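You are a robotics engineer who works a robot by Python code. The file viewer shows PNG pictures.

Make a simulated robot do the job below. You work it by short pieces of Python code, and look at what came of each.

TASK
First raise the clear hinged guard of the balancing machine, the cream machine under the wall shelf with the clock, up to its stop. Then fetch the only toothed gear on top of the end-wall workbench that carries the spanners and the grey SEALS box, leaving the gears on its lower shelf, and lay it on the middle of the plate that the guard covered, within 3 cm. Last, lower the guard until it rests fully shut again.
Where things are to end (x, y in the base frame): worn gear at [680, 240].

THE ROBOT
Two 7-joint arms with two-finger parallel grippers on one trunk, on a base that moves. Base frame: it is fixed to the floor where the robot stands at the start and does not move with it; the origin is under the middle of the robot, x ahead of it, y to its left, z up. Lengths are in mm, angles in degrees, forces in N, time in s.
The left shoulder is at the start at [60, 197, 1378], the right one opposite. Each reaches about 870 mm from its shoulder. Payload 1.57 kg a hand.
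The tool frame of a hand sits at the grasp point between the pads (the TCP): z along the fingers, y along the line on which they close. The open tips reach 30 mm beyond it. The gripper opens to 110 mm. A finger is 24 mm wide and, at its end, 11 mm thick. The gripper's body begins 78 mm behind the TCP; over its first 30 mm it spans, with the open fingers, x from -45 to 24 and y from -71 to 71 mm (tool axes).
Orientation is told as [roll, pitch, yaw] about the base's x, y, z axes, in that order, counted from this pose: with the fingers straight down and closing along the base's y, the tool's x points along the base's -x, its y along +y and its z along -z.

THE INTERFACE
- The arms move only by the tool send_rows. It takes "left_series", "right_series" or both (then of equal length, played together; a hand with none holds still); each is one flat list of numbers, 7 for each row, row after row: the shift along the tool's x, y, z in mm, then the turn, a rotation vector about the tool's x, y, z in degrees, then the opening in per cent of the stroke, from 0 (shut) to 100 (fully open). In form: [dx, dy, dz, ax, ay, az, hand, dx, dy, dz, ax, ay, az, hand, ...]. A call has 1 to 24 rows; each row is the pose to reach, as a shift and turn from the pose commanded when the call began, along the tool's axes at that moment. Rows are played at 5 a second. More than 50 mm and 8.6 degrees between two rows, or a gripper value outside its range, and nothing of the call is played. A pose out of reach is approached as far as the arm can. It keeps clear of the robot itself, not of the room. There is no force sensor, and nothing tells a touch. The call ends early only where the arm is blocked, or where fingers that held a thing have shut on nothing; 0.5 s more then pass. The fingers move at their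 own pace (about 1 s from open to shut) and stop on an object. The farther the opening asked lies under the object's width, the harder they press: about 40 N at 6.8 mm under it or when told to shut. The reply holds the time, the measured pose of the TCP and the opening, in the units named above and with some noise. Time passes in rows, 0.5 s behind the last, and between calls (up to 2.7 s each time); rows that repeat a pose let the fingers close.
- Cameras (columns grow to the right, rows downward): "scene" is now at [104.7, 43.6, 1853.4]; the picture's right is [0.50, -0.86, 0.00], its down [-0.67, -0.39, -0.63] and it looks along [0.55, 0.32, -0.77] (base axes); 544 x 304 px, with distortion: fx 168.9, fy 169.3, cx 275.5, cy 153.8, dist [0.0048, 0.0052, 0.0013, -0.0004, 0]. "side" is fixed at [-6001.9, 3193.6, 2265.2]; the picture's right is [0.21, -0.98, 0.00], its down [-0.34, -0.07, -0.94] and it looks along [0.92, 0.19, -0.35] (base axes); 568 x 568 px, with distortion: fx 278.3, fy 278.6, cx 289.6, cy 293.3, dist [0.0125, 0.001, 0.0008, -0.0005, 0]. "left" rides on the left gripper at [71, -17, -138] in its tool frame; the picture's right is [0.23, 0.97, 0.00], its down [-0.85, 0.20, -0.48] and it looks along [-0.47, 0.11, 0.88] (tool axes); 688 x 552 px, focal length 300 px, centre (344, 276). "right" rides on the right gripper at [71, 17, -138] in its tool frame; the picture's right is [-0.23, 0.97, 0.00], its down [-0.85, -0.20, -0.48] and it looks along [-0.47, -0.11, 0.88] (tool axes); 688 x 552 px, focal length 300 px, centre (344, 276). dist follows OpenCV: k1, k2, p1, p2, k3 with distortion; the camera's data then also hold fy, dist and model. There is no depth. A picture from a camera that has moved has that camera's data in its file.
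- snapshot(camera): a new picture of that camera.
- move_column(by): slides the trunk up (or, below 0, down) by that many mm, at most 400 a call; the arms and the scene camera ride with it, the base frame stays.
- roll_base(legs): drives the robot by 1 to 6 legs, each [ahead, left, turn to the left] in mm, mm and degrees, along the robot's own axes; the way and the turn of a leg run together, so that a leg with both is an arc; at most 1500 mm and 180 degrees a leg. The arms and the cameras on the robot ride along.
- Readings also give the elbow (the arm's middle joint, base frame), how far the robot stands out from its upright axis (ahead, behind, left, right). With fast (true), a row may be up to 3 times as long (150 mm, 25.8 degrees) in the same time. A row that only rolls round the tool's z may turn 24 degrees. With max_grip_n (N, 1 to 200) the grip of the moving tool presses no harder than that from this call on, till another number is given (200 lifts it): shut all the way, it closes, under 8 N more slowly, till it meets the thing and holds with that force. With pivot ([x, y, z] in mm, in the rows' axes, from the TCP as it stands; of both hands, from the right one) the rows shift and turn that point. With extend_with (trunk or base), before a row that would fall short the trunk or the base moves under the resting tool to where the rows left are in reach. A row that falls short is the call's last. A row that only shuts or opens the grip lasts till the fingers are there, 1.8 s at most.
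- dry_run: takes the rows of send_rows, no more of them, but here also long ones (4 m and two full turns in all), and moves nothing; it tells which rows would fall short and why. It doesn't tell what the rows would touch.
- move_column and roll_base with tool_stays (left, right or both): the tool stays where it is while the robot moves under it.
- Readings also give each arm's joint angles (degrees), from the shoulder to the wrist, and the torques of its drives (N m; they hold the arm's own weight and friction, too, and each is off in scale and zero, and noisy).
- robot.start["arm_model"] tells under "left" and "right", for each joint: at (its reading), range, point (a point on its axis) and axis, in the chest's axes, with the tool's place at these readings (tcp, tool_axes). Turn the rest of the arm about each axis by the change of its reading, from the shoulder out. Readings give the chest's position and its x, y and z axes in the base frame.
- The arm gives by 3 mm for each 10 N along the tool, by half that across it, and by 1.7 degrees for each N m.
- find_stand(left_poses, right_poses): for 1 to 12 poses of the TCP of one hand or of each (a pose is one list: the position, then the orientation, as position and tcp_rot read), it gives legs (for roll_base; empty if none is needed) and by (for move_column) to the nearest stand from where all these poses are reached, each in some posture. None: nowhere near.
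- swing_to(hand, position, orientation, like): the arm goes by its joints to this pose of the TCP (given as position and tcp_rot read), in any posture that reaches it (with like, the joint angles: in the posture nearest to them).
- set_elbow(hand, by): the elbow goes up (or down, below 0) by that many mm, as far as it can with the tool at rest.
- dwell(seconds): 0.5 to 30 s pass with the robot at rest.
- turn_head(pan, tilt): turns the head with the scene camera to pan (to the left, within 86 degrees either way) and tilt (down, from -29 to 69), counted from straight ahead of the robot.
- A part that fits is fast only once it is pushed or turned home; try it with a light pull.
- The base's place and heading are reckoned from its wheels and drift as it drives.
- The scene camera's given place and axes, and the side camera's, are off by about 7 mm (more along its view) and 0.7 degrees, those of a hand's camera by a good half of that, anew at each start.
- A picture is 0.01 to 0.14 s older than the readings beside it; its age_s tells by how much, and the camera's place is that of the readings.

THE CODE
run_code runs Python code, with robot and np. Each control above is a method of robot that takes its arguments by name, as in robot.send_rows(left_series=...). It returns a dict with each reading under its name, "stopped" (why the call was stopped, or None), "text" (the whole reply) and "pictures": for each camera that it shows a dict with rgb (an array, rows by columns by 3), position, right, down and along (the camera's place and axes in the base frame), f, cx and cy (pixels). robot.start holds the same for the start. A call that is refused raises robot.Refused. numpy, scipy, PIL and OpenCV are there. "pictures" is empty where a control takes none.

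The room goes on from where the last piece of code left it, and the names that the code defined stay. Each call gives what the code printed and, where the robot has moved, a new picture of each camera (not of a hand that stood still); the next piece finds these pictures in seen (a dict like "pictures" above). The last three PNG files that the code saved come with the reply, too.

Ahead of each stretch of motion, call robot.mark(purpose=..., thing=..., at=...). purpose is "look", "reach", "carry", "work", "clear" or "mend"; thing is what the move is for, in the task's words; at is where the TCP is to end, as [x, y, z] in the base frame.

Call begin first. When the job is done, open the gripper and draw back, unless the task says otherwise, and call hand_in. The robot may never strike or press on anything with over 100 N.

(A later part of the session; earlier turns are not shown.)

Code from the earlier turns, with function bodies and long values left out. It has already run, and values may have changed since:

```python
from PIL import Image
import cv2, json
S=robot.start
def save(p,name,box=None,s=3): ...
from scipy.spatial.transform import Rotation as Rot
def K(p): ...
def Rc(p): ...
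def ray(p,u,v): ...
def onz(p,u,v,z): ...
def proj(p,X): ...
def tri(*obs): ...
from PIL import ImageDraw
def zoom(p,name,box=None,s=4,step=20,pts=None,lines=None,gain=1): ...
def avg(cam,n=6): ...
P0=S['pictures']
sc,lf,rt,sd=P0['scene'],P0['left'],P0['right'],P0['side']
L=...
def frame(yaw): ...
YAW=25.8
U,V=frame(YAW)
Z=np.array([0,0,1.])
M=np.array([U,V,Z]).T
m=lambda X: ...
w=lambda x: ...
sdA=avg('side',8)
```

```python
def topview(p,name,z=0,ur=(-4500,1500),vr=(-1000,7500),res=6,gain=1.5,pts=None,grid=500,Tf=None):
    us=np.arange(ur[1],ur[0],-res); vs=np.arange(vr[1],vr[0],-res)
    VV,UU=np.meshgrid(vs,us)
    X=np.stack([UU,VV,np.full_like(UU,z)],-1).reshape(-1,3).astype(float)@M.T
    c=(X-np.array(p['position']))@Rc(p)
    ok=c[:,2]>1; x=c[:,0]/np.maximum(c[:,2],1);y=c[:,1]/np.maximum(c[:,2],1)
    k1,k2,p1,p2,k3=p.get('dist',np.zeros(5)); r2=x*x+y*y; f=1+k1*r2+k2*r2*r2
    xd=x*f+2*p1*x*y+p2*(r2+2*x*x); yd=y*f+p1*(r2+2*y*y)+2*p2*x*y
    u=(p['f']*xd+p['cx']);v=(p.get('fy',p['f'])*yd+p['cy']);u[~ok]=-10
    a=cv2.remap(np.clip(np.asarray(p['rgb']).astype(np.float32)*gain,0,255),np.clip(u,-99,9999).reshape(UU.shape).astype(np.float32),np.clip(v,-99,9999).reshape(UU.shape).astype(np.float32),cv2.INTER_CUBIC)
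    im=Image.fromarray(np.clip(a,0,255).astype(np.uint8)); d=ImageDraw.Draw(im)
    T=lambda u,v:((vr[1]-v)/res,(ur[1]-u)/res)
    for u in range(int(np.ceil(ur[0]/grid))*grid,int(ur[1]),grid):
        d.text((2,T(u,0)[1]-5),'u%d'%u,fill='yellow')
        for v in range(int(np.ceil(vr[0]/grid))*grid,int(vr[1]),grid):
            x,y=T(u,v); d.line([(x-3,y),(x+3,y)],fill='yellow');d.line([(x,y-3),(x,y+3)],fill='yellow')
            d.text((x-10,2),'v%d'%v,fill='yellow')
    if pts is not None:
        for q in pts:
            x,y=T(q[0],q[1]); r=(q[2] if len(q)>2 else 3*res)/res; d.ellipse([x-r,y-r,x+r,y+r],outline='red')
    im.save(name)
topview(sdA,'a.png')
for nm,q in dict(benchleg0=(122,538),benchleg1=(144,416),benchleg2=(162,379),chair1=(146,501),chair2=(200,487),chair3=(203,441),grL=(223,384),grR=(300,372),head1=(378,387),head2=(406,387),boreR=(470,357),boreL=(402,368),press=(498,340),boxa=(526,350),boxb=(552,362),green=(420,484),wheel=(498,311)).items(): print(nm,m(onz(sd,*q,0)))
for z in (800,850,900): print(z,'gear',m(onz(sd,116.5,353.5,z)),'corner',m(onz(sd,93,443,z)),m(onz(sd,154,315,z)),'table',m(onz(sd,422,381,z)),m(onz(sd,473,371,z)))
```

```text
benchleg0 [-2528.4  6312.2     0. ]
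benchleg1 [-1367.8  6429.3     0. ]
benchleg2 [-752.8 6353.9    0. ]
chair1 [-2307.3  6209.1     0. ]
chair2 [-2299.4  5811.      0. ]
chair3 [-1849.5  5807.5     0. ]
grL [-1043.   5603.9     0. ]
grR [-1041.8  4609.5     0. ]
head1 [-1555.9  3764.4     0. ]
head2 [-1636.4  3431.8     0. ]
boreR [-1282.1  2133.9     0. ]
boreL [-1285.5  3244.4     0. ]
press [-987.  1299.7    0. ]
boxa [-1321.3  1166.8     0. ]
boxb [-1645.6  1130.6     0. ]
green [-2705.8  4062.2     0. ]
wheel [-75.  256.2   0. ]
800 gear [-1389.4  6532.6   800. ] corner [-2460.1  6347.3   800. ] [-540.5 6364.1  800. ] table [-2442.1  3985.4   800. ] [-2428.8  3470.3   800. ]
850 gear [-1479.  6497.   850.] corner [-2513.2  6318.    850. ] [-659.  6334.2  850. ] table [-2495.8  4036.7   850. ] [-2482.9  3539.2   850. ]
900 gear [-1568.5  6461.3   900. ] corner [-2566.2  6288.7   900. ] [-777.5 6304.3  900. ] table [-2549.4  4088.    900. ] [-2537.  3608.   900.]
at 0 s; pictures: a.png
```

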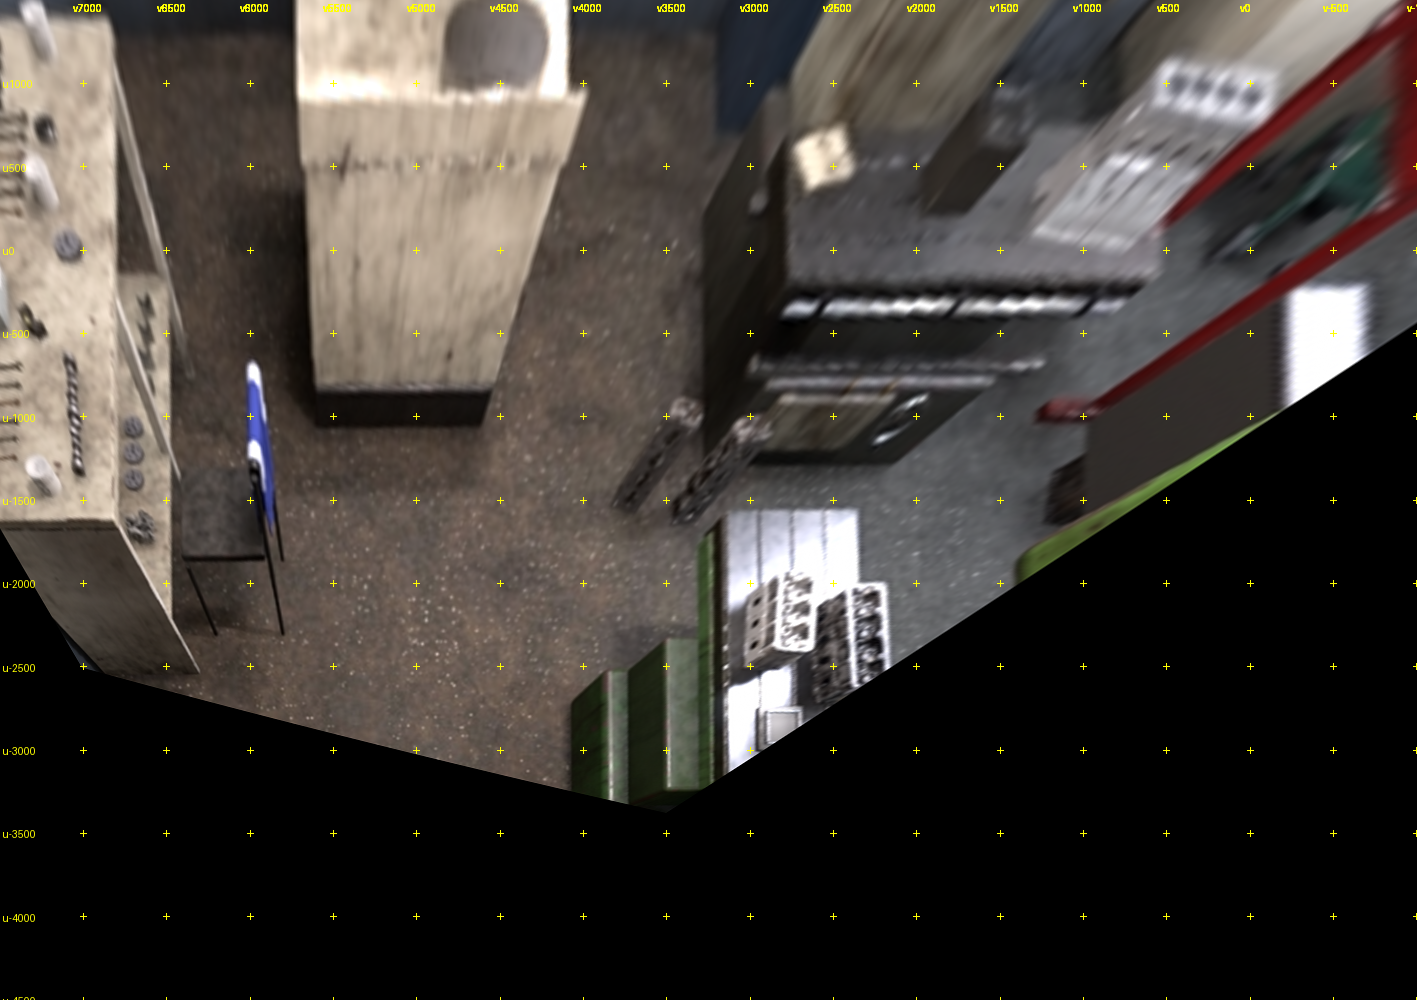

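```python
R0=np.diag([-1.,1,-1])
def rpy2R(r): return Rot.from_euler('xyz',r,degrees=True).as_matrix()@R0
def R2rpy(R): return Rot.from_matrix(R@R0).as_euler('xyz',degrees=True)
def Rbar(p,s=1):
    p=np.radians(p); z=np.cos(p)*U-np.sin(p)*Z; x=s*V; return np.array([x,np.cross(z,x),z]).T
H=np.array([932,1029.]); B0=np.array([436,980.]); VB=-88
def barpos(th,v=None):
    t=np.radians(th); d=B0-H
    return np.array([H[0]+d[0]*np.cos(t)+d[1]*np.sin(t),VB if v is None else v,H[1]-d[0]*np.sin(t)+d[1]*np.cos(t)])
def pose(P,R): return [float(a) for a in list(P)+list(R2rpy(R))]
for h in('left','right'):
  for s in (1,-1):
    for top in (80,95):
      ps=[pose(w(barpos(t)),Rbar(45-5*t/95,s)) for t in np.linspace(0,top,7)]
      r=robot.find_stand(**{h+'_poses':ps}); print(h,s,top,r['text'])
lfA=avg('left');rtA=avg('right')
zoom(lfA,'a.png',(40,0,420,200),4,20,gain=2)
zoom(rtA,'b.png',(200,0,560,240),4,20,gain=2)
```

```text
left 1 80 legs: [[0.0, 0.0, -15.0]]
by: 100.0
left 1 95 legs: [[0.0, 225.0, 0.0], [0.0, 0.0, -60.0]]
by: 100.0
left -1 80 legs: [[0.0, 0.0, -15.0]]
by: 100.0
left -1 95 legs: [[0.0, 225.0, 0.0], [0.0, 0.0, -60.0]]
by: 100.0
right 1 80 legs: [[75.0, 0.0, 0.0], [0.0, 0.0, 15.0]]
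by: 100.0
right 1 95 legs: None
by: None
right -1 80 legs: [[75.0, 0.0, 0.0], [0.0, 0.0, 15.0]]
by: 100.0
right -1 95 legs: None
by: None
at 0 s; pictures: scene, side, a.png, b.png
```

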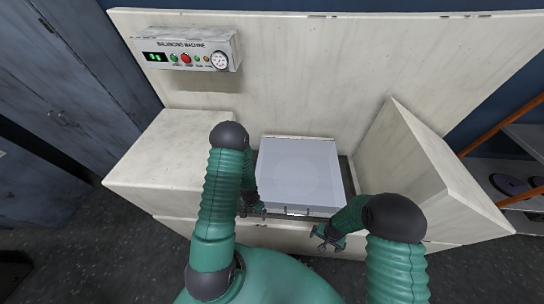

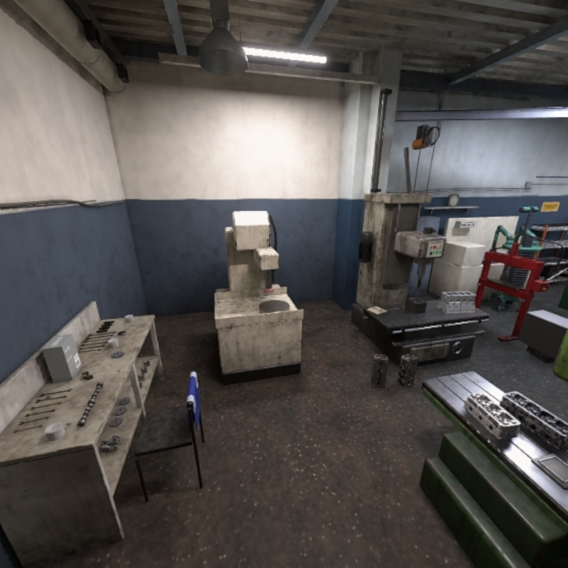

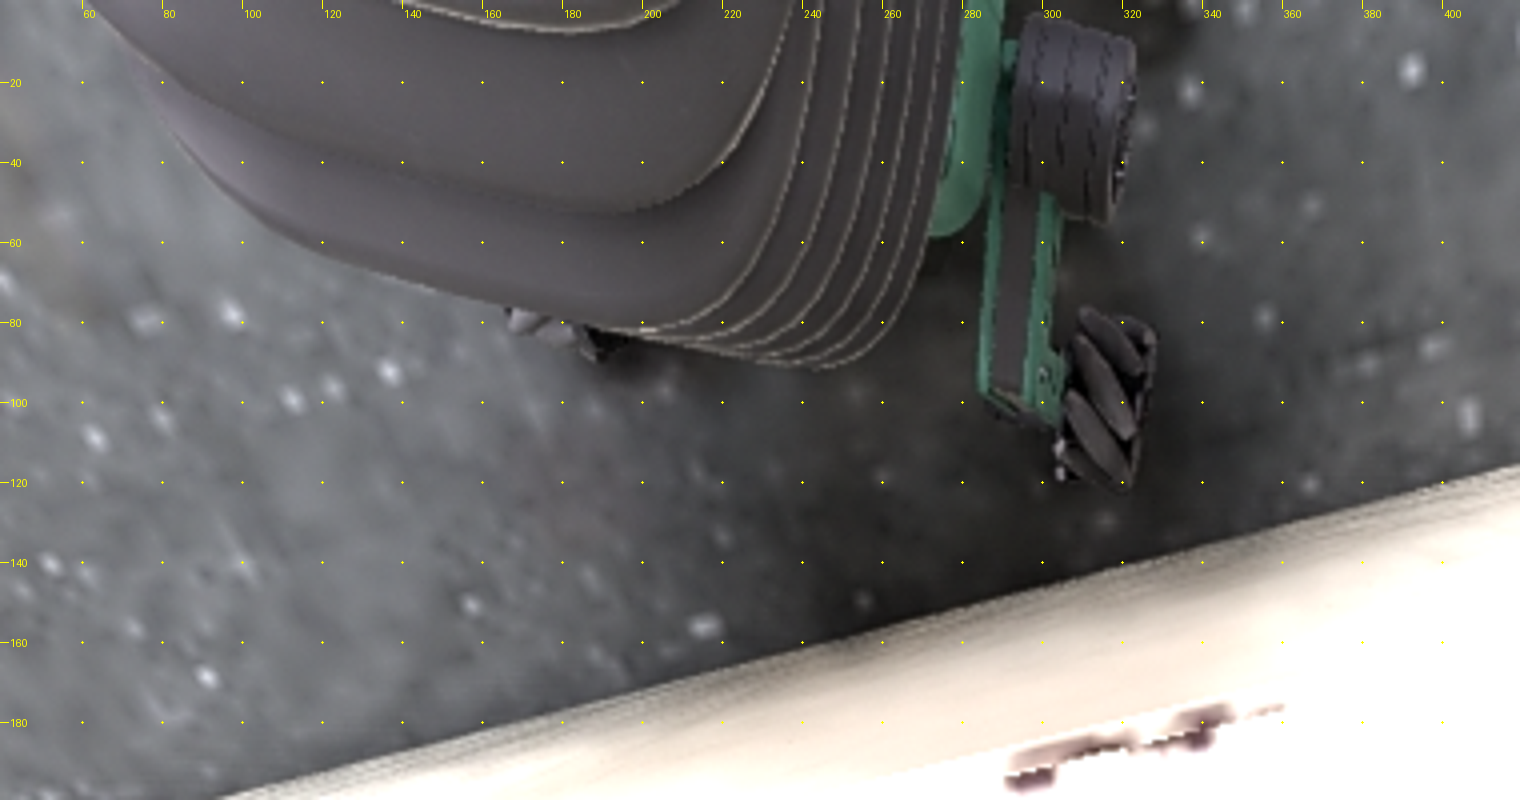

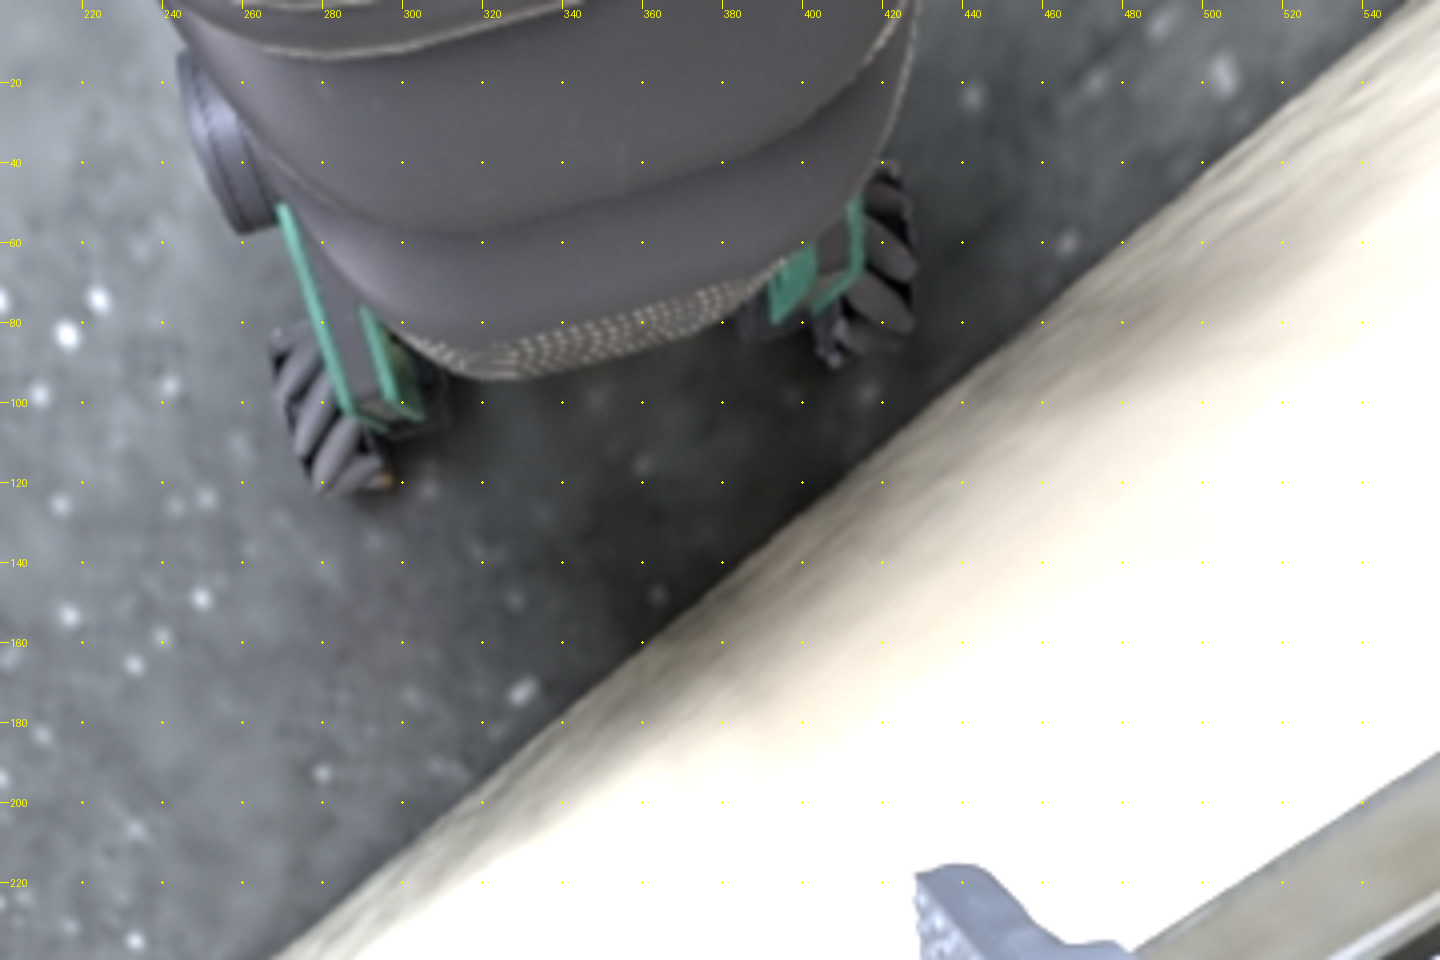

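```python
print('wheel FL',onz(lf,321,122,70),onz(lf,303,119,70),'FR',onz(rt,279,122,70),onz(rt,297,121,70))
print('hub L',onz(lf,317,55,280),onz(lf,323,10,280))
print('machine foot',m(onz(lf,300,145,0)),m(onz(lf,100,198,0)),m(onz(rt,360,162,0)),m(onz(rt,500,42,0)))
AM=S['arm_model']
def fk(h,q):
    a=AM[h]; R=np.eye(3);t=np.zeros(3);pts=[]
    for i in range(7):
        p=np.array(a['point'][i]);ax=np.array(a['axis'][i]);ax=ax/np.linalg.norm(ax)
        pts.append(R@p+t)
        Ri=Rot.from_rotvec(ax*np.radians(q[i]-a['at'][i])).as_matrix()
        t=t+R@(p-Ri@p);R=R@Ri
    return R@np.array(a['tcp'])+t,R@np.array(a['tool_axes']).T,np.array(pts)
from scipy.optimize import least_squares
def ik(h,P,R,q0,base,wq=0.02):
    # base: x,y,heading,chest z
    Rb=Rot.from_euler('z',base[2],degrees=True).as_matrix(); o=np.array([base[0],base[1],base[3]])
    Pc=Rb.T@(P-o);Rcc=Rb.T@R; rg=np.array(AM[h]['range'])
    def f(q):
        p,r,_=fk(h,q); return np.r_[p-Pc,Rot.from_matrix(r@Rcc.T).as_rotvec()*300,wq*(q-q0)]
    s=least_squares(f,np.clip(q0,rg[:,0]+2.1,rg[:,1]-2.1),bounds=(rg[:,0]+2,rg[:,1]-2))
    pts=fk(h,s.x)[2]@Rb.T+o
    return s.x,np.linalg.norm(s.fun[:6]),pts
for cz in (1377,1477):
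 for p0,p1 in((45,35),):
  q=np.array(S['left_joint angles'])
  print(cz,p0,p1)
  for t in np.linspace(0,100,11):
    q,e,pts=ik('left',w(barpos(t,-75)),Rbar(p0+(p1-p0)*t/95),q,(4,1.3,0,cz)); print(t,q,round(e,1),m(pts[3]),m(pts[5]))
```

```text
wheel FL [297.5 228.   70. ] [302.1 171.1  70. ] FR [ 286.5 -241.4   70. ] [ 296.8 -185.    70. ]
hub L [155.7 205.3 280. ] [ 73.7 203.4 280. ]
machine foot [420.5 -18.9   0. ] [ 430.9 -809.2    0. ] [ 418.7 -218.5    0. ] [412.8 320.3   0. ]
1377 45 35
0.0 [-46.7  69.2  -9.3 126.4  50.1 -45.2 -64.9] 0.0 [ 237.  -136.5 1455.8] [ 264.1  -74.9 1151.8]
10.0 [-50.   52.1 -12.8 137.1  54.  -41.3 -72. ] 0.0 [ 213.2 -105.8 1541.8] [ 260.   -74.9 1235.4]
20.0 [-53.2  34.  -19.6 142.3  62.6 -34.9 -89.5] 0.0 [ 190.2  -44.9 1617.2] [ 271.1  -75.  1317.9]
30.0 [ -52.5   17.6  -24.6  140.7   78.7  -31.9 -118.8] 0.0 [ 179.5   31.4 1664.7] [ 296.8  -75.  1396.6]
40.0 [ -48.5    7.7  -26.6  133.    96.1  -31.6 -148.7] 0.0 [ 174.8   84.5 1682. ] [ 336.5  -75.  1469. ]
50.0 [  31.8    8.2   51.5  120.6  103.8  -39.2 -170. ] 0.5 [ 208.7  129.9 1682.7] [ 388.5  -75.1 1532.3]
60.0 [  49.1   23.3   73.5  110.8   90.   -52.  -170. ] 31.4 [ 274.7  171.5 1659.9] [ 433.6  -75.4 1556. ]
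70.0 [  28.1   19.9   42.3  100.5   90.   -38.5 -170. ] 63.4 [ 271.2  132.  1661.7] [ 488.5  -68.3 1563.6]
80.0 [   9.4   25.    14.    87.9   90.   -26.6 -170. ] 90.3 [ 293.1   96.5 1645.8] [ 551.2  -56.8 1562.8]
90.0 [   4.4   35.     1.4   73.    90.   -18.  -170. ] 116.1 [ 332.6   74.  1612.8] [ 614.1  -44.1 1551.4]
100.0 [   5.3   46.6   -3.2   57.3   90.   -12.2 -170. ] 145.2 [ 375.    65.  1566.6] [ 669.   -30.2 1527.9]
1477 45 35
0.0 [-41.1  87.4  -4.2 109.5  50.7 -50.2 -67.4] 0.0 [ 265.1 -135.4 1457.3] [ 264.1  -74.9 1151.8]
10.0 [-42.4  71.9  -4.9 124.3  51.3 -50.3 -68.1] 0.0 [ 256.8 -132.7 1541.5] [ 260.   -74.9 1235.5]
20.0 [-43.1  55.2  -8.2 134.3  52.7 -46.1 -74.2] 0.0 [ 244.1 -104.3 1626.8] [ 271.1  -74.9 1317.9]
30.0 [-43.6  38.8 -14.4 138.4  56.4 -38.5 -87.4] 0.0 [ 226.3  -53.4 1699.1] [ 296.9  -75.  1396.6]
40.0 [ -43.5   25.9  -22.   135.8   65.4  -30.3 -108.4] 0.0 [ 210.6    0.7 1743.6] [ 336.5  -75.  1468.9]
50.0 [ -40.2   19.3  -26.4  127.1   81.3  -24.  -135.3] 0.0 [ 208.3   35.8 1761.1] [ 388.7  -75.  1532.7]
60.0 [ -28.9   19.   -21.8  113.5  102.8  -21.4 -165.5] 0.0 [ 227.1   50.1 1761.4] [ 451.8  -75.  1585.9]
70.0 [  19.7   26.4   31.7  100.4   90.1  -35.8 -170. ] 19.7 [ 301.9  114.5 1743.6] [ 511.2  -72.  1608. ]
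80.0 [   8.8   32.1   13.3   87.5   90.   -26.6 -170. ] 49.5 [ 323.4   85.9 1723.5] [ 570.3  -63.6 1606.6]
90.0 [   5.2   42.     3.1   72.1   90.   -19.  -170. ] 78.8 [ 358.4   66.4 1686.1] [ 631.   -52.1 1593.2]
100.0 [   5.9   53.7   -1.7   55.4   90.   -13.4 -170. ] 112.0 [ 395.7   59.3 1634.3] [ 684.   -37.7 1567.4]
at 0 s; pictures: none, as the robot has not moved
```

```python
def pitch(t): return float(np.interp(t,[0,25,45,70,100],[42,60,58,40,32]))
for (bu,bv,turn) in [(0,0,0),(20,30,-25),(45,80,-40)]:
  b=w([bu,bv,0]); base=(b[0]+3,b[1],turn,1487)
  q=np.array([-20,80,0,110,40,-40,110.])
  print(bu,bv,turn)
  for t in np.linspace(0,100,11):
    q,e,pts=ik('left',w(barpos(t,-88)),Rbar(pitch(t),-1),q,base); print(t,q,round(e,1),m(pts[3]),m(pts[5]),round(np.linalg.norm(pts[5]-pts[1])))
  print(m(pts[1]))
# gripper body extents from hand cam
Rl=rpy2R(S['left_tcp_rot']);Pl=np.array(S['left_position'])
def ontoolx(p,u,v,x,P,R):
    o=R.T@(np.array(p['position'])-P);r=R.T@ray(p,u,v);return o+r*(x-o[0])/r[0]
for q in [(148,300),(100,345),(540,372),(575,430),(95,363),(0,452),(575,435),(670,551),(251,217),(238,213),(200,232),(128,293),(178,303)]: print(q,ontoolx(lf,*q,24,Pl,Rl),ontoolx(lf,*q,12,Pl,Rl))
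```

```text
0 0 0
0.0 [-35.5  90.5   2.2 104.6  52.8 -57.9 104.4] 0.0 [ 287.2 -122.8 1450.4] [ 255.4  -88.  1142.6] 435
10.0 [-31.2  70.2   2.7 121.9  49.9 -49.8 101.7] 0.0 [ 303.  -106.4 1560.5] [ 276.2  -88.  1250.8] 363
20.0 [-28.5  49.3  -0.7 130.4  53.6 -32.9  90.2] 0.0 [ 290.   -60.  1664.2] [ 314.7  -88.  1355. ] 324
30.0 [-28.6  33.1  -7.1 130.5  77.7 -19.   58.6] 0.0 [ 258.2   -9.5 1729.5] [ 354.6  -88.  1443.9] 324
40.0 [-14.1  23.1   3.6 124.9 108.5 -23.4  18. ] 0.0 [ 255.4   49.2 1760.5] [ 393.6  -88.1 1517.5] 350
50.0 [ -6.3  19.5   7.8 116.  120.8 -28.1  -1.6] 0.0 [ 251.9   72.9 1769.6] [ 434.2  -88.1 1575. ] 389
60.0 [ -3.6  20.8   6.9 105.7 120.6 -29.8  -7.8] 0.0 [ 261.    75.7 1766.5] [ 476.5  -88.1 1612.4] 431
70.0 [ -1.3  26.4   5.5  92.3 118.9 -29.6 -12.4] 0.0 [ 288.    69.3 1751.1] [ 530.2  -88.1 1634.5] 481
80.0 [  5.4  37.9  11.1  69.8 125.7 -34.2 -28. ] 0.0 [ 340.5   67.4 1712.7] [ 604.4  -88.1 1656.4] 549
90.0 [  6.7  60.6  18.4  27.7 132.1 -45.8 -49.9] 0.0 [ 406.3   45.3 1612.4] [ 683.1  -88.  1663.2] 619
100.0 [  8.   71.3  22.3  13.1 130.  -39.2 -56. ] 55.9 [ 424.9   43.9 1557.7] [ 709.7  -61.6 1626.8] 624
[ 139.   149.8 1488.3]
20 30 -25
0.0 [-25.   93.4   0.9 113.3  57.8 -59.5 120. ] 0.0 [ 285.5 -190.7 1435.1] [ 255.4  -88.  1142.6] 400
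10.0 [-20.1  73.    0.4 132.4  50.4 -53.8 120. ] 0.0 [ 310.3 -182.5 1545.6] [ 276.2  -88.  1250.8] 315
20.0 [-15.2  49.4  -3.6 144.   46.2 -39.  111.1] 0.0 [ 317.2 -127.4 1663.9] [ 314.7  -88.  1355. ] 259
30.0 [-21.4  29.5 -19.1 145.   59.  -18.6  86.9] 5.3 [ 276.2  -61.6 1742.5] [ 358.1  -93.6 1443.7] 254
40.0 [-12.   13.8 -16.7 141.8  98.1 -18.8  35. ] 0.0 [ 267.7   17.6 1782. ] [ 393.5  -88.  1517.4] 270
50.0 [ -5.3   7.6 -15.6 133.5 117.5 -23.1   6.4] 0.0 [ 259.3   51.3 1791.8] [ 434.2  -88.1 1575. ] 310
60.0 [ -2.    8.1 -17.5 124.1 118.  -24.2  -1. ] 0.0 [ 264.5   53.5 1791.3] [ 476.5  -88.1 1612.4] 353
70.0 [  2.   13.4 -19.6 112.7 116.7 -21.6  -4.9] 0.0 [ 287.    37.7 1783.1] [ 530.2  -88.1 1634.5] 403
80.0 [ 15.7  22.2 -11.1  95.  129.5 -22.  -22.6] 0.0 [ 335.8   27.8 1763.1] [ 604.4  -88.1 1656.3] 471
90.0 [ 26.7  35.   -2.5  72.8 137.3 -25.7 -36. ] 0.0 [ 399.3   25.2 1723.1] [ 683.2  -88.1 1663.3] 541
100.0 [ 33.2  55.9   5.9  37.  143.3 -35.4 -51.6] 0.0 [ 472.9   21.1 1633.8] [ 763.8  -88.1 1654.8] 610
[ 210.2  108.  1488.3]
45 80 -40
0.0 [-20.1  93.8   1.5 114.1  65.1 -56.6 123.8] 0.0 [ 270.5 -200.1 1432.8] [ 255.4  -88.  1142.6] 397
10.0 [-14.9  73.8   1.1 133.8  56.5 -52.1 125.1] 0.0 [ 298.5 -197.3 1541.6] [ 276.2  -88.  1250.8] 308
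20.0 [ -9.7  50.6  -3.2 145.   53.6 -38.2 114.5] 7.7 [ 316.6 -146.5 1658.7] [ 316.1  -96.5 1351.3] 254
30.0 [ -5.8  28.7  -9.8 145.   78.5 -23.2  74.2] 22.6 [ 311.3  -61.6 1744.3] [ 366.1 -114.1 1442.3] 254
40.0 [  2.   11.1 -10.7 145.  102.7 -23.5  36.2] 7.8 [ 296.    26.  1786.7] [ 399.1  -96.1 1519.4] 254
50.0 [  6.2   2.9 -13.3 139.3 114.5 -26.8  13.7] 0.0 [ 281.2   68.1 1796.9] [ 434.2  -88.1 1575. ] 282
60.0 [  9.4   2.7 -16.1 130.5 113.7 -28.    6. ] 0.0 [ 283.8   72.3 1797.1] [ 476.5  -88.1 1612.4] 324
70.0 [ 13.    7.6 -19.3 119.9 110.1 -25.    3.2] 0.0 [ 302.9   55.3 1792. ] [ 530.2  -88.1 1634.5] 372
80.0 [ 24.3  16.3 -15.1 103.8 122.5 -22.  -14. ] 0.0 [ 344.8   34.5 1777.1] [ 604.4  -88.1 1656.3] 439
90.0 [ 36.6  27.9  -7.   84.5 131.8 -22.8 -27.9] 0.0 [ 405.1   24.7 1746.7] [ 683.2  -88.1 1663.2] 507
100.0 [ 45.5  43.9   0.9  58.9 137.7 -27.3 -40.1] 0.0 [ 474.8   23.  1688.1] [ 763.8  -88.1 1654.8] 575
[ 249.3  106.8 1488.3]
(148, 300) [ 24.  -52.2 -80.8] [ 12.  -61.2 -66. ]
(100, 345) [ 24.  -52.3 -96.1] [ 12.  -61.4 -85.1]
(540, 372) [ 24.   47.1 -81.3] [ 12.   63.6 -66.6]
(575, 430) [ 24.   44.6 -98.2] [ 12.   60.4 -87.8]
(95, 363) [  24.   -50.4 -100.2] [ 12.  -58.9 -90.3]
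(0, 452) [  24.   -51.1 -115.8] [  12.   -59.8 -109.9]
(575, 435) [ 24.   43.7 -99.5] [ 12.   59.2 -89.4]
(670, 551) [  24.    45.9 -118.3] [  12.    62.1 -113. ]
(251, 217) [ 24.  -46.6 -14.2] [ 12.  -54.2  17.7]
(238, 213) [ 24.  -52.5 -12.9] [ 12.  -61.6  19.4]
(200, 232) [ 24.  -57.5 -39.3] [ 12.  -67.9 -13.8]
(128, 293) [ 24.  -57.2 -79.6] [ 12.  -67.6 -64.5]
(178, 303) [ 24.  -45.9 -80. ] [ 12.  -53.3 -64.9]
at 0 s; pictures: none, as the robot has not moved
```

```python
from scipy.spatial.transform import Slerp
last=dict(S)
def upd(r,show=True):
    for k,v in r.items():
        if k not in('pictures','text'): last[k]=v
    if show:
        print('stopped:',r['stopped'],'t',r.get('t'),'base',r.get('robot x, y, heading'),'out',r.get('stands out'),'trunk',r.get('trunk travel left (down, up)'))
        for h in('left','right'):
            if h+'_position' in r: print(' ',h,'m',m(r[h+'_position']),r[h+'_tcp_rot'],'open',r[h+'_opening'],'q',r.get(h+'_joint angles'),'tq',r.get(h+'_joint torques'))
    return r
def cur(h): return np.array(last[h+'_position'],float),rpy2R(last[h+'_tcp_rot'])
def series(start,poses):
    P,R=start; out=[]
    for p,r,o in poses: out+=list(R.T@(p-P))+list(np.degrees(Rot.from_matrix(R.T@r).as_rotvec()))+[o]
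    return [float(x) for x in out]
def line(a,b,o0,o1,n=None,dmax=45,amax=8):
    ang=np.degrees(Rot.from_matrix(a[1].T@b[1]).magnitude())
    if n is None: n=int(max(1,np.ceil(np.linalg.norm(b[0]-a[0])/dmax),np.ceil(ang/amax)))
    sl=Slerp([0,1],Rot.from_matrix([a[1],b[1]]))
    return [(a[0]+(b[0]-a[0])*s,sl(s).as_matrix(),o0+(o1-o0)*s) for s in np.arange(1,n+1)/n]
fl=lambda x:[float(a) for a in x]
robot.mark(purpose='reach',thing='handle of the clear hinged guard',at=fl(w(barpos(0))))
upd(robot.move_column(by=110))
sc1=avg('scene');lf1=avg('left',3);rt1=avg('right',3)
b=w([3,25,0])
r=upd(robot.roll_base(legs=[[float(b[0]),float(b[1]),-20]]))
print(r['text'])
```

```text
stopped: None t 1.9 base [1.2, 4.5, 0.1] out [428.0, 322.0, 381.0, 302.0] trunk [-983.0, 7.0]
  left m [ 430.   136.2 1108.9] [-0.1, 0.0, 0.0] open 110.0 q [22.4, 49.4, -0.3, 131.9, -13.0, -1.3, -9.7] tq [-0.42, -13.69, 0.45, -0.34, -0.06, 0.2, 0.01]
  right m [ 318.4 -210.5 1107.7] [-0.1, 0.0, -0.1] open 110.2 q [-25.4, 51.6, -0.9, 119.7, 4.3, 8.7, 20.7] tq [0.18, -12.72, -0.55, -1.74, -0.02, -0.03, -0.02]
stopped: None t 3.4 base [-4.3, 26.3, -20.2] out [427.0, 313.0, 381.0, 308.0] trunk [-983.0, 7.0]
  left m [ 458.     7.7 1107.6] [-0.1, 0.1, -19.9] open 110.0 q [22.4, 49.4, -0.4, 131.8, -13.0, -1.3, -9.7] tq [-0.14, -13.08, 0.59, -0.61, -0.12, -0.06, -0.04]
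  right m [ 234.9 -282.4 1108.6] [-0.1, 0.1, -19.9] open 110.2 q [-25.4, 51.5, -0.9, 119.9, 4.3, 8.6, 20.7] tq [-0.6, -12.76, -1.23, -2.6, -0.01, 0.01, 0.06]
t: 3.4
left_position: [409.0, 206.3, 1107.6]
left_tcp_rot: [-0.1, 0.1, -19.9]
left_opening: 110.0
left_joint angles: [22.4, 49.4, -0.4, 131.8, -13.0, -1.3, -9.7]
left_joint torques: [-0.14, -13.08, 0.59, -0.61, -0.12, -0.06, -0.04]
left_elbow: [378.8, 202.9, 1660.8]
right_position: [334.4, -152.0, 1108.6]
right_tcp_rot: [-0.1, 0.1, -19.9]
right_opening: 110.2
right_joint angles: [-25.4, 51.5, -0.9, 119.9, 4.3, 8.6, 20.7]
right_joint torques: [-0.6, -12.76, -1.23, -2.6, -0.01, 0.01, 0.06]
right_elbow: [247.7, -155.2, 1654.3]
trunk travel left (down, up): [-983.0, 7.0]
robot x, y, heading: [-4.3, 26.3, -20.2]
stands out: [427.0, 313.0, 381.0, 308.0]
chest position: [0.9, 26.8, 1486.7]
chest axes: [[0.9406, -0.3396, -0.0021], [0.3396, 0.9406, -0.0015], [0.0024, 0.0007, 1.0]]
head pan, tilt: [30.3, 50.5]
at 3 s; pictures: scene, right, left, side
```

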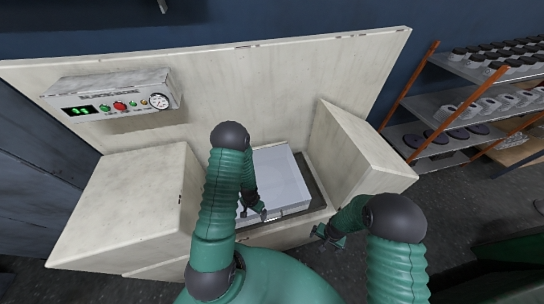

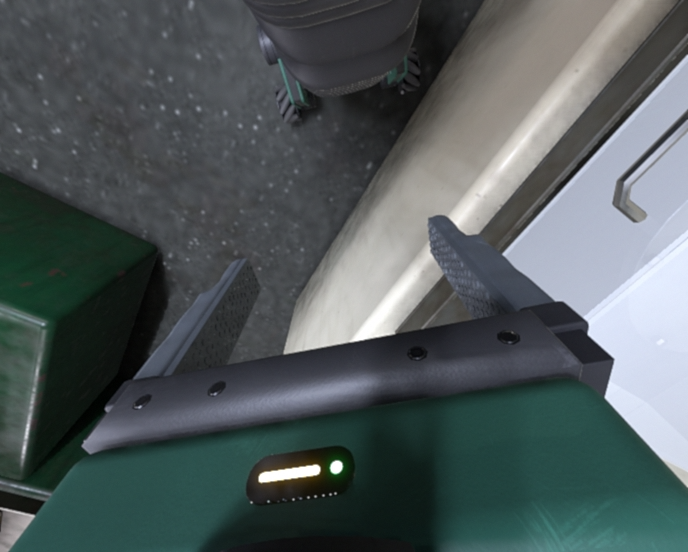

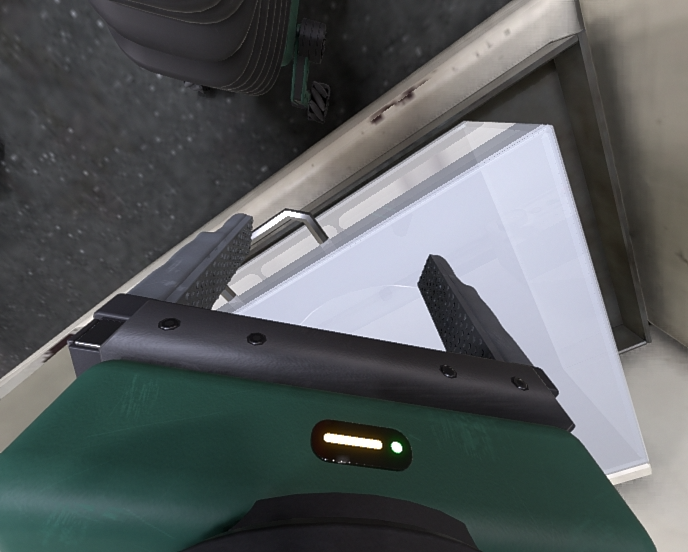

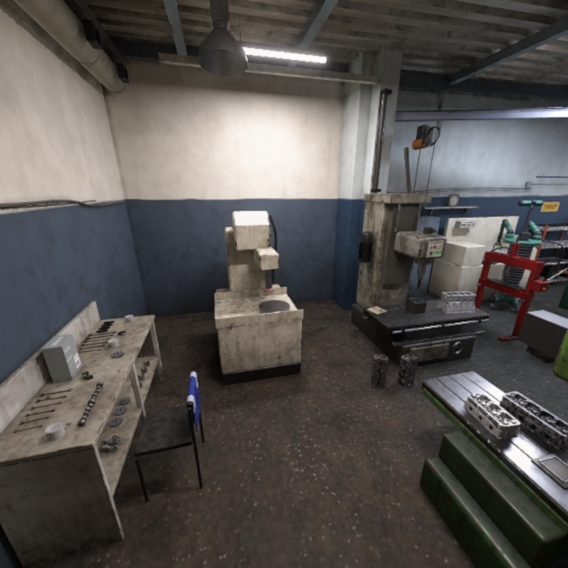

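```python
sc2=avg('scene');lf2=avg('left',4);rt2=avg('right',4)
def guardlines(p,th=0):
    def g(u,v,z):
        t=np.radians(th); d=np.array([u,z])-H
        return w([H[0]+d[0]*np.cos(t)+d[1]*np.sin(t),v,H[1]-d[0]*np.sin(t)+d[1]*np.cos(t)])
    Ls=[[g(474,158,1029),g(932,158,1029),g(932,-340,1029),g(474,-340,1029),g(474,158,1029),g(474,158,866),g(474,-340,866),g(474,-340,1029)],[g(474,-29,980),g(436,-29,980),g(436,-147,980),g(474,-147,980)]]
    return [proj(p,l) for l in Ls]
zoom(lf2,'a.png',(180,90,688,510),3,20,lines=guardlines(lf2))
zoom(rt2,'b.png',(480,40,688,360),4,20,lines=guardlines(rt2))
zoom(lf1,'c.png',None,2,40,lines=guardlines(lf1))
```

```text
at 3 s; pictures: a.png, b.png, c.png
```

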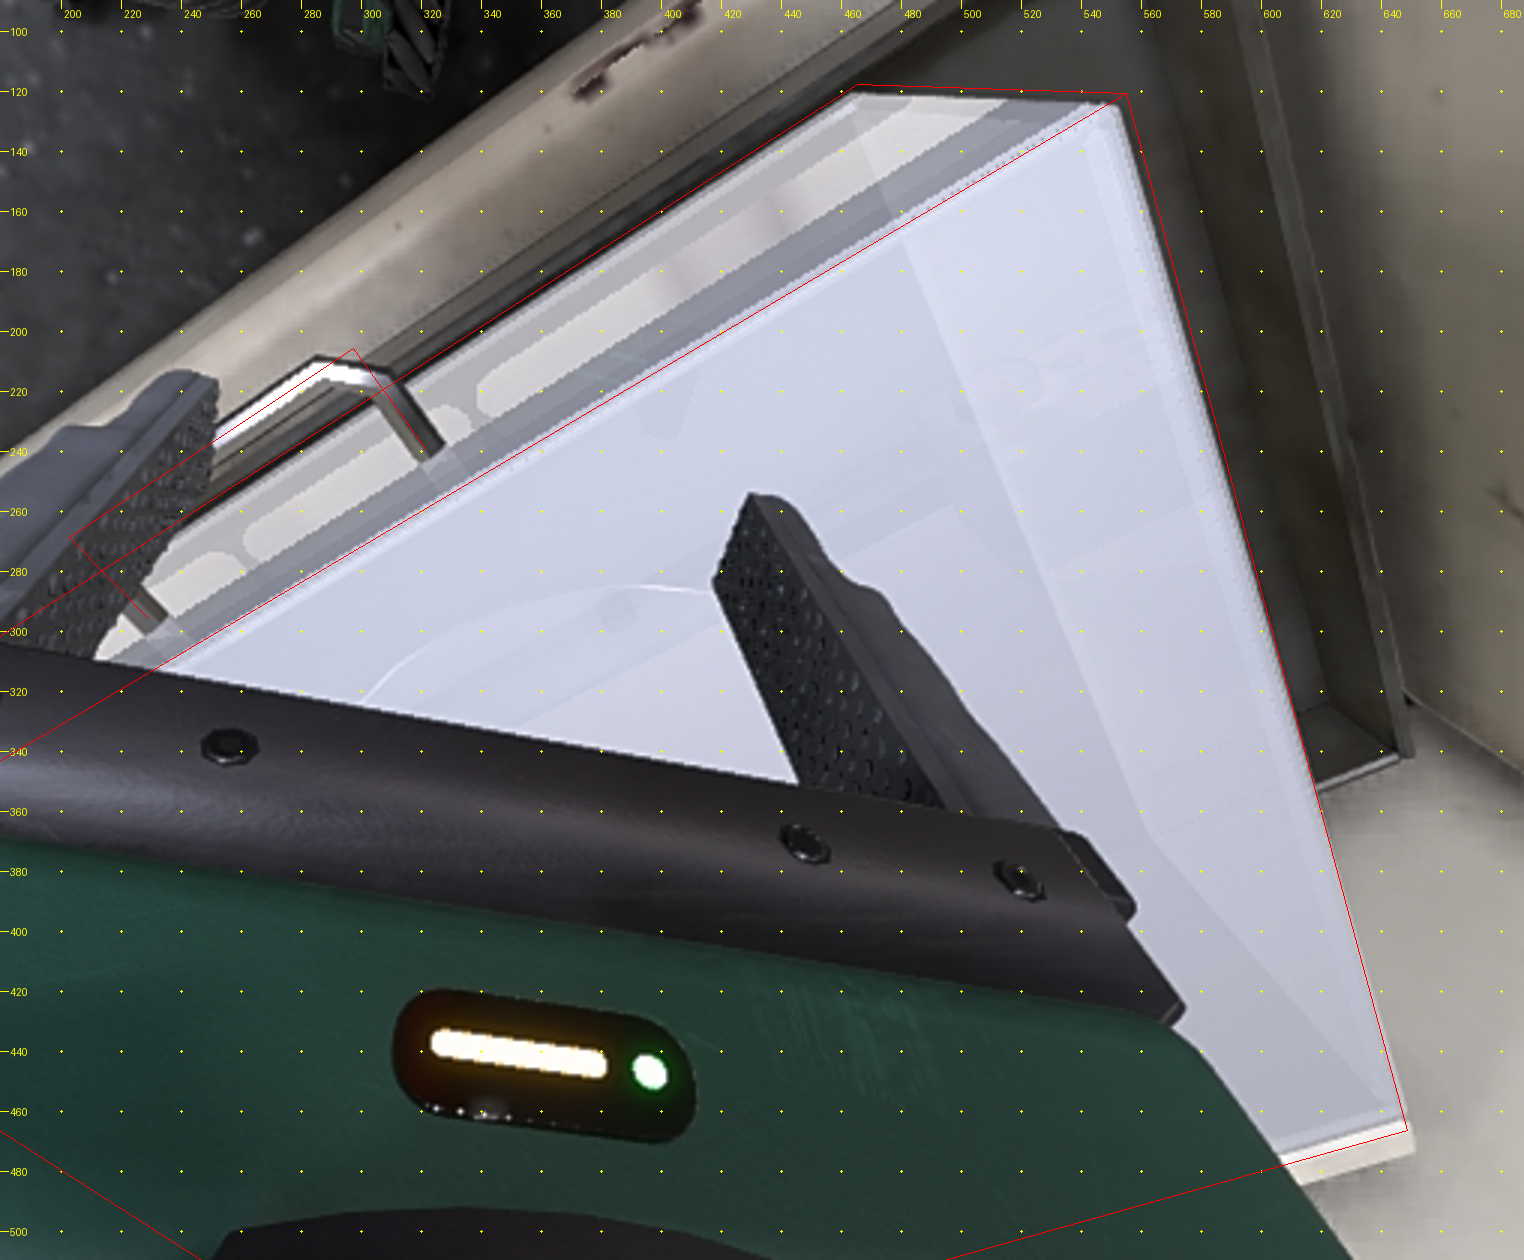

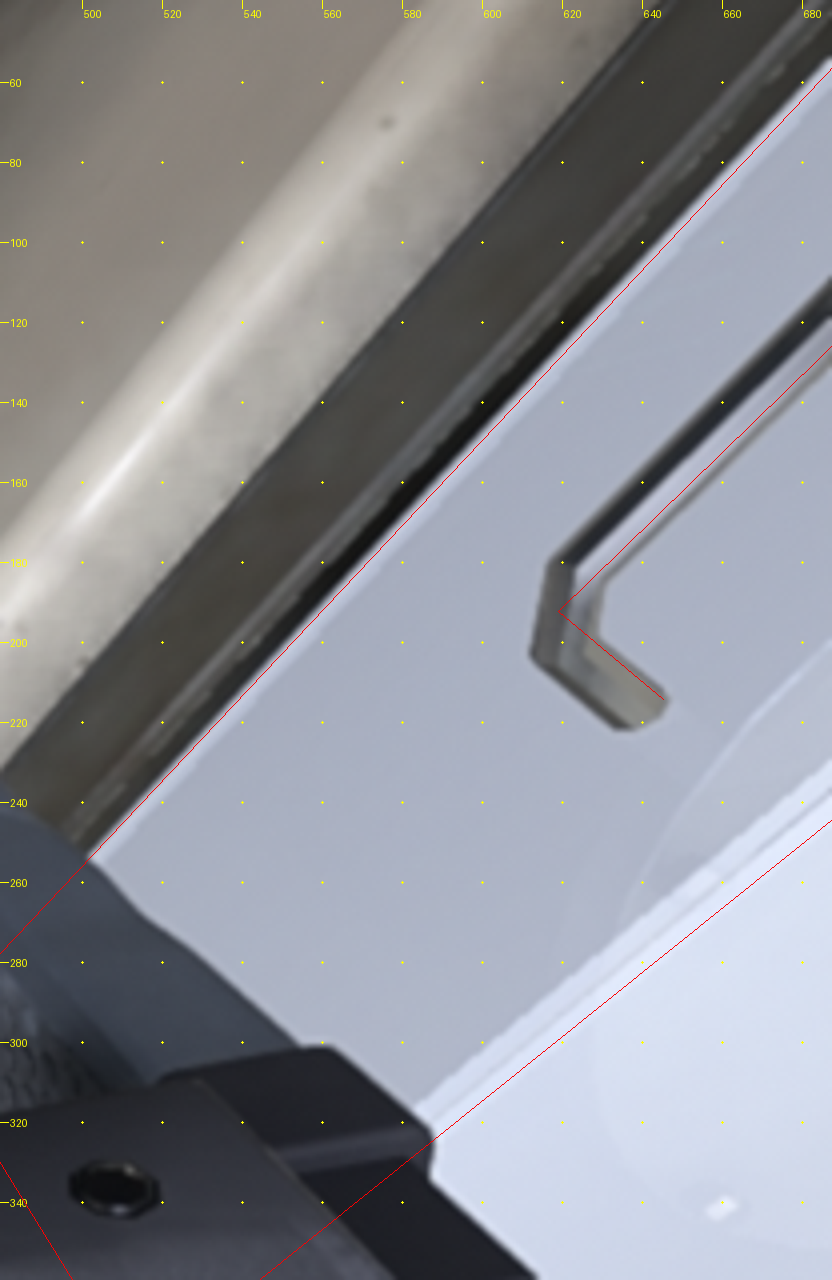

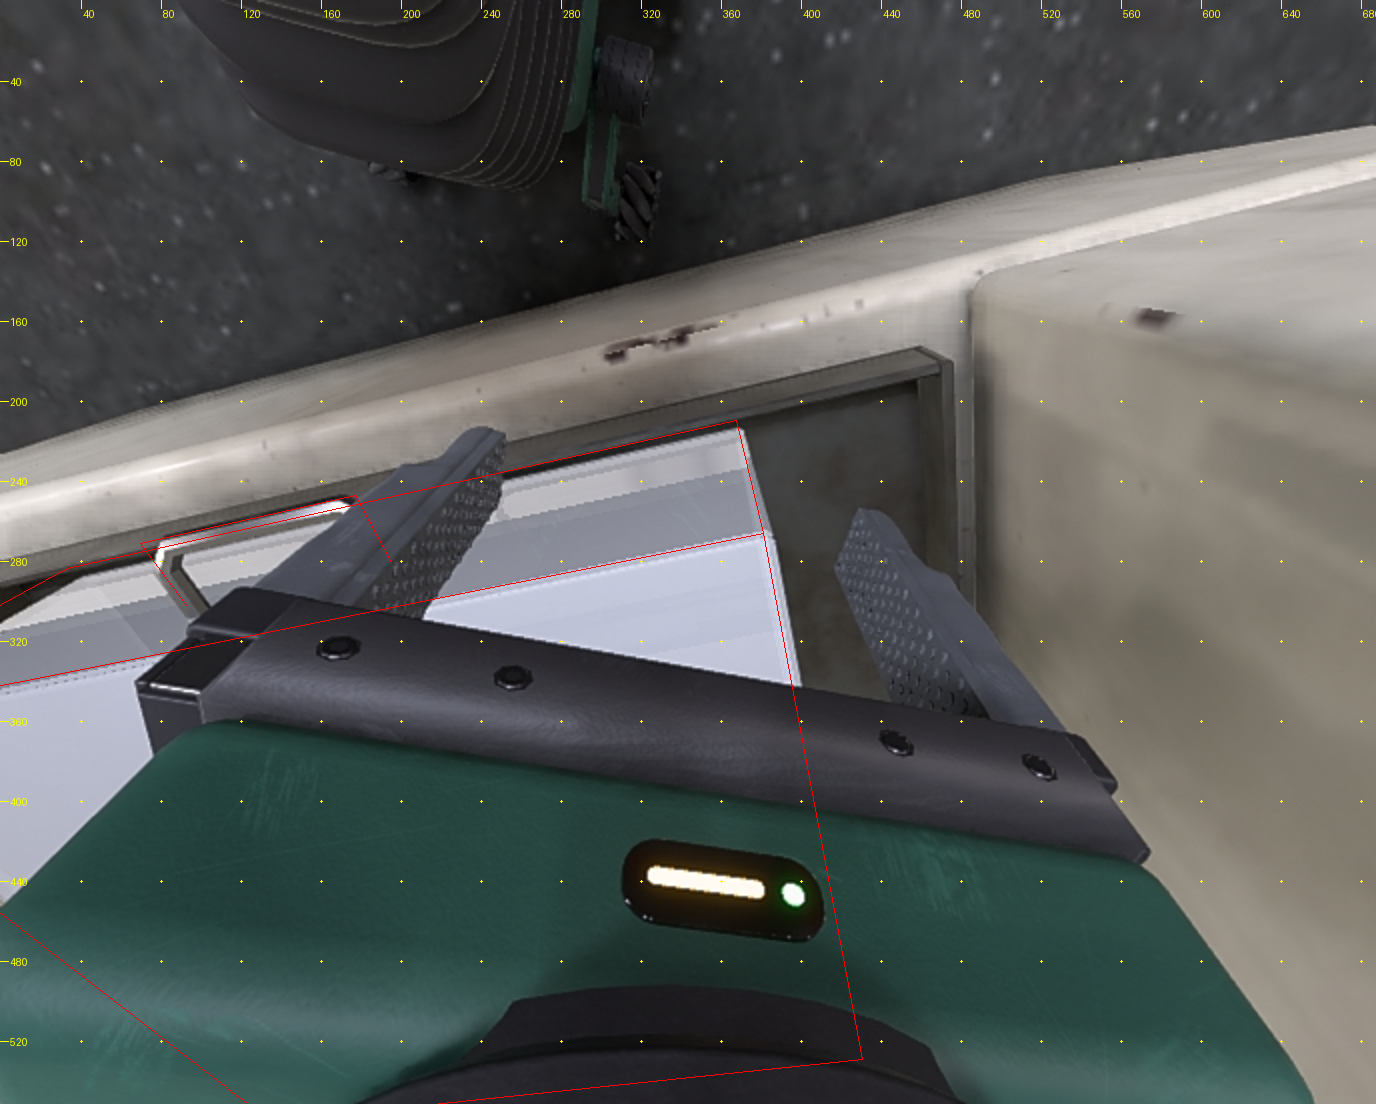

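```python
print('backL',tri((lf2,646,463),(sc,261.3,136.8)), m(tri((lf2,646,463),(sc,261.3,136.8))[0]))
print('postL',m(tri((lf2,651,473.5),(sc,261.8,133.8))[0]),m(onz(lf2,646,463,1027)),m(onz(lf2,651,473.5,1027)))
print('ftopL',m(tri((lf2,552,124.5),(lf1,386,267))[0]),'fbotL',m(tri((lf2,464.5,121),(lf1,370,213.5),(lf,380,246))[0]))
print('rootR',m(tri((lf2,232,297),(rt2,638,216),(sc,307.6,207.5))[0]),'bendR',m(tri((lf1,83,272),(rt2,623.5,182))[0]))
B0=np.array([437,979.]); H=np.array([930,1026.]); VB=-88
def grasp(t,p=None,back=12,v=None):
    R=Rbar(pitch(t) if p is None else p,-1); return w(barpos(t,v))-back*R[:,2],R
def robot2base(x):
    bx,by,hd=last['robot x, y, heading']; return Rot.from_euler('z',hd,degrees=True).apply(x)+[bx,by,0]
a=cur('left'); pre=grasp(0,back=60)
pl=line(a,pre,100,32,amax=8.3)
ar=cur('right'); pr=line(ar,(robot2base([325,-200,1108]),ar[1]),100,100,n=10); pr+= [pr[-1]]*(len(pl)-10)
q=np.array(last['left_joint angles']); base=(0.9,26.8,-19.9,1486.7)
for p,R,o in pl:
    q,e,pts=ik('left',p,R,q,base); print(m(p),m(R[:,2]*100),'cam',m(p+R@[71,-17,-138]),'wr',m(pts[5]),q,round(e,1))
print(robot.dry_run(left_series=series(a,pl),right_series=series(ar,pr))['text'])
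```

```text
backL (array([ 773.4,  549.4, 1023.6]), [0.9938582241062462, 0.9938582241063044]) [ 935.5  158.  1023.6]
postL [ 964.9  159.4 1023.8] [ 927.   157.3 1027. ] [ 956.1  159.6 1027. ]
ftopL [ 480.   161.6 1018.6] fbotL [480.8 160.  857.8]
rootR [ 478.2 -149.9  972.6] bendR [ 439.1 -138.1  974.5]
[ 454.2    2.1 1102.4] [  2.5  -5.6 -99.8] cam [ 384.5   40.4 1236.8] wr [ 448.1   15.7 1344.9] [ 25.3  51.1   1.6 133.3 -10.4  -6.8  -6.6] 0.0
[ 450.3   -3.5 1097.2] [  5.9 -10.8 -99.2] cam [ 372.7   32.8 1227.7] wr [ 436.    22.7 1338.4] [ 28.   52.6   3.7 135.2  -7.9 -12.9  -3.3] 0.0
[ 446.4   -9.2 1092. ] [  9.9 -15.4 -98.3] cam [ 361.3   24.  1218.6] wr [ 422.3   28.4 1330.9] [ 30.5  54.5   5.8 137.   -5.7 -19.6   0.3] 0.0
[ 442.6  -14.8 1086.8] [ 14.5 -19.5 -97. ] cam [ 350.5   14.1 1209.5] wr [ 407.4   32.5 1322.5] [ 33.   57.1   8.  138.7  -3.6 -26.7   4. ] 0.0
[ 438.7  -20.4 1081.6] [ 19.5 -22.8 -95.4] cam [ 340.4    3.1 1200.6] wr [ 391.4   35.  1313.4] [ 35.1  60.2  10.2 140.1  -1.8 -34.2   7.8] 0.0
[ 434.9  -26.1 1076.4] [ 24.8 -25.4 -93.5] cam [ 331.2   -8.9 1191.8] wr [ 374.5   35.6 1303.6] [ 37.   63.9  12.4 141.2  -0.1 -42.1  11.8] 0.0
[ 431.   -31.7 1071.2] [ 30.4 -27.1 -91.3] cam [ 322.9  -21.7 1183.3] wr [ 357.1   34.2 1293.1] [ 38.5  68.2  14.6 141.9   1.6 -50.2  15.9] 0.0
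[ 427.1  -37.3 1066. ] [ 36.1 -28.  -89. ] cam [ 315.6  -35.2 1175.2] wr [ 339.4   30.7 1282.2] [ 39.8  73.   16.7 142.1   3.2 -58.4  20.1] 0.0
[ 423.3  -43.  1060.8] [ 41.8 -28.  -86.4] cam [ 309.5  -49.2 1167.5] wr [ 321.8   25.  1270.8] [ 40.7  78.2  18.9 141.8   4.7 -66.5  24.3] 0.0
[ 419.4  -48.6 1055.6] [ 47.3 -27.1 -83.8] cam [ 304.5  -63.6 1160.2] wr [ 304.4   17.3 1259.2] [ 41.4  83.7  21.2 140.8   6.1 -74.3  28.5] 0.0
[ 415.6  -54.2 1050.4] [ 52.7 -25.4 -81.1] cam [ 300.7  -78.1 1153.4] wr [ 287.5    7.4 1247.5] [ 41.8  89.3  23.5 139.3   7.4 -81.7  32.7] 0.0
[ 411.7  -59.8 1045.2] [ 57.7 -22.8 -78.4] cam [ 298.1  -92.7 1147.1] wr [ 271.5   -4.4 1235.8] [ 42.2  94.9  25.9 137.2   8.5 -88.6  36.9] 0.0
[ 407.8  -65.5 1040. ] [ 62.2 -19.5 -75.8] cam [ 296.7 -107.  1141.4] wr [ 256.6  -18.2 1224.2] [ 42.4 100.5  28.4 134.6   9.4 -94.8  41. ] 0.0
[ 404.   -71.1 1034.8] [ 66.3 -15.4 -73.3] cam [ 296.4 -121.  1136.3] wr [ 243.   -33.6 1212.9] [  42.5  105.9   31.1  131.6   10.  -100.3   45. ] 0.0
[ 400.1  -76.7 1029.6] [ 69.6 -10.8 -70.9] cam [ 297.1 -134.4 1131.7] wr [ 230.9  -50.6 1201.9] [  42.5  111.2   33.8  128.1   10.3 -105.2   49. ] 0.0
[ 396.3  -82.4 1024.4] [ 72.4  -5.6 -68.8] cam [ 298.7 -147.1 1127.6] wr [ 220.4  -68.8 1191.5] [  42.4  116.2   36.7  124.3   10.3 -109.5   52.9] 0.0
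[ 392.4  -88.  1019.1] [ 74.3   0.  -66.9] cam [ 301.2 -159.  1124.1] wr [ 211.8  -88.  1181.7] [  41.8  120.8   39.8  120.2   10.4 -113.    57.1] 0.0
every row is in reach
at 3 s; pictures: scene, side
```

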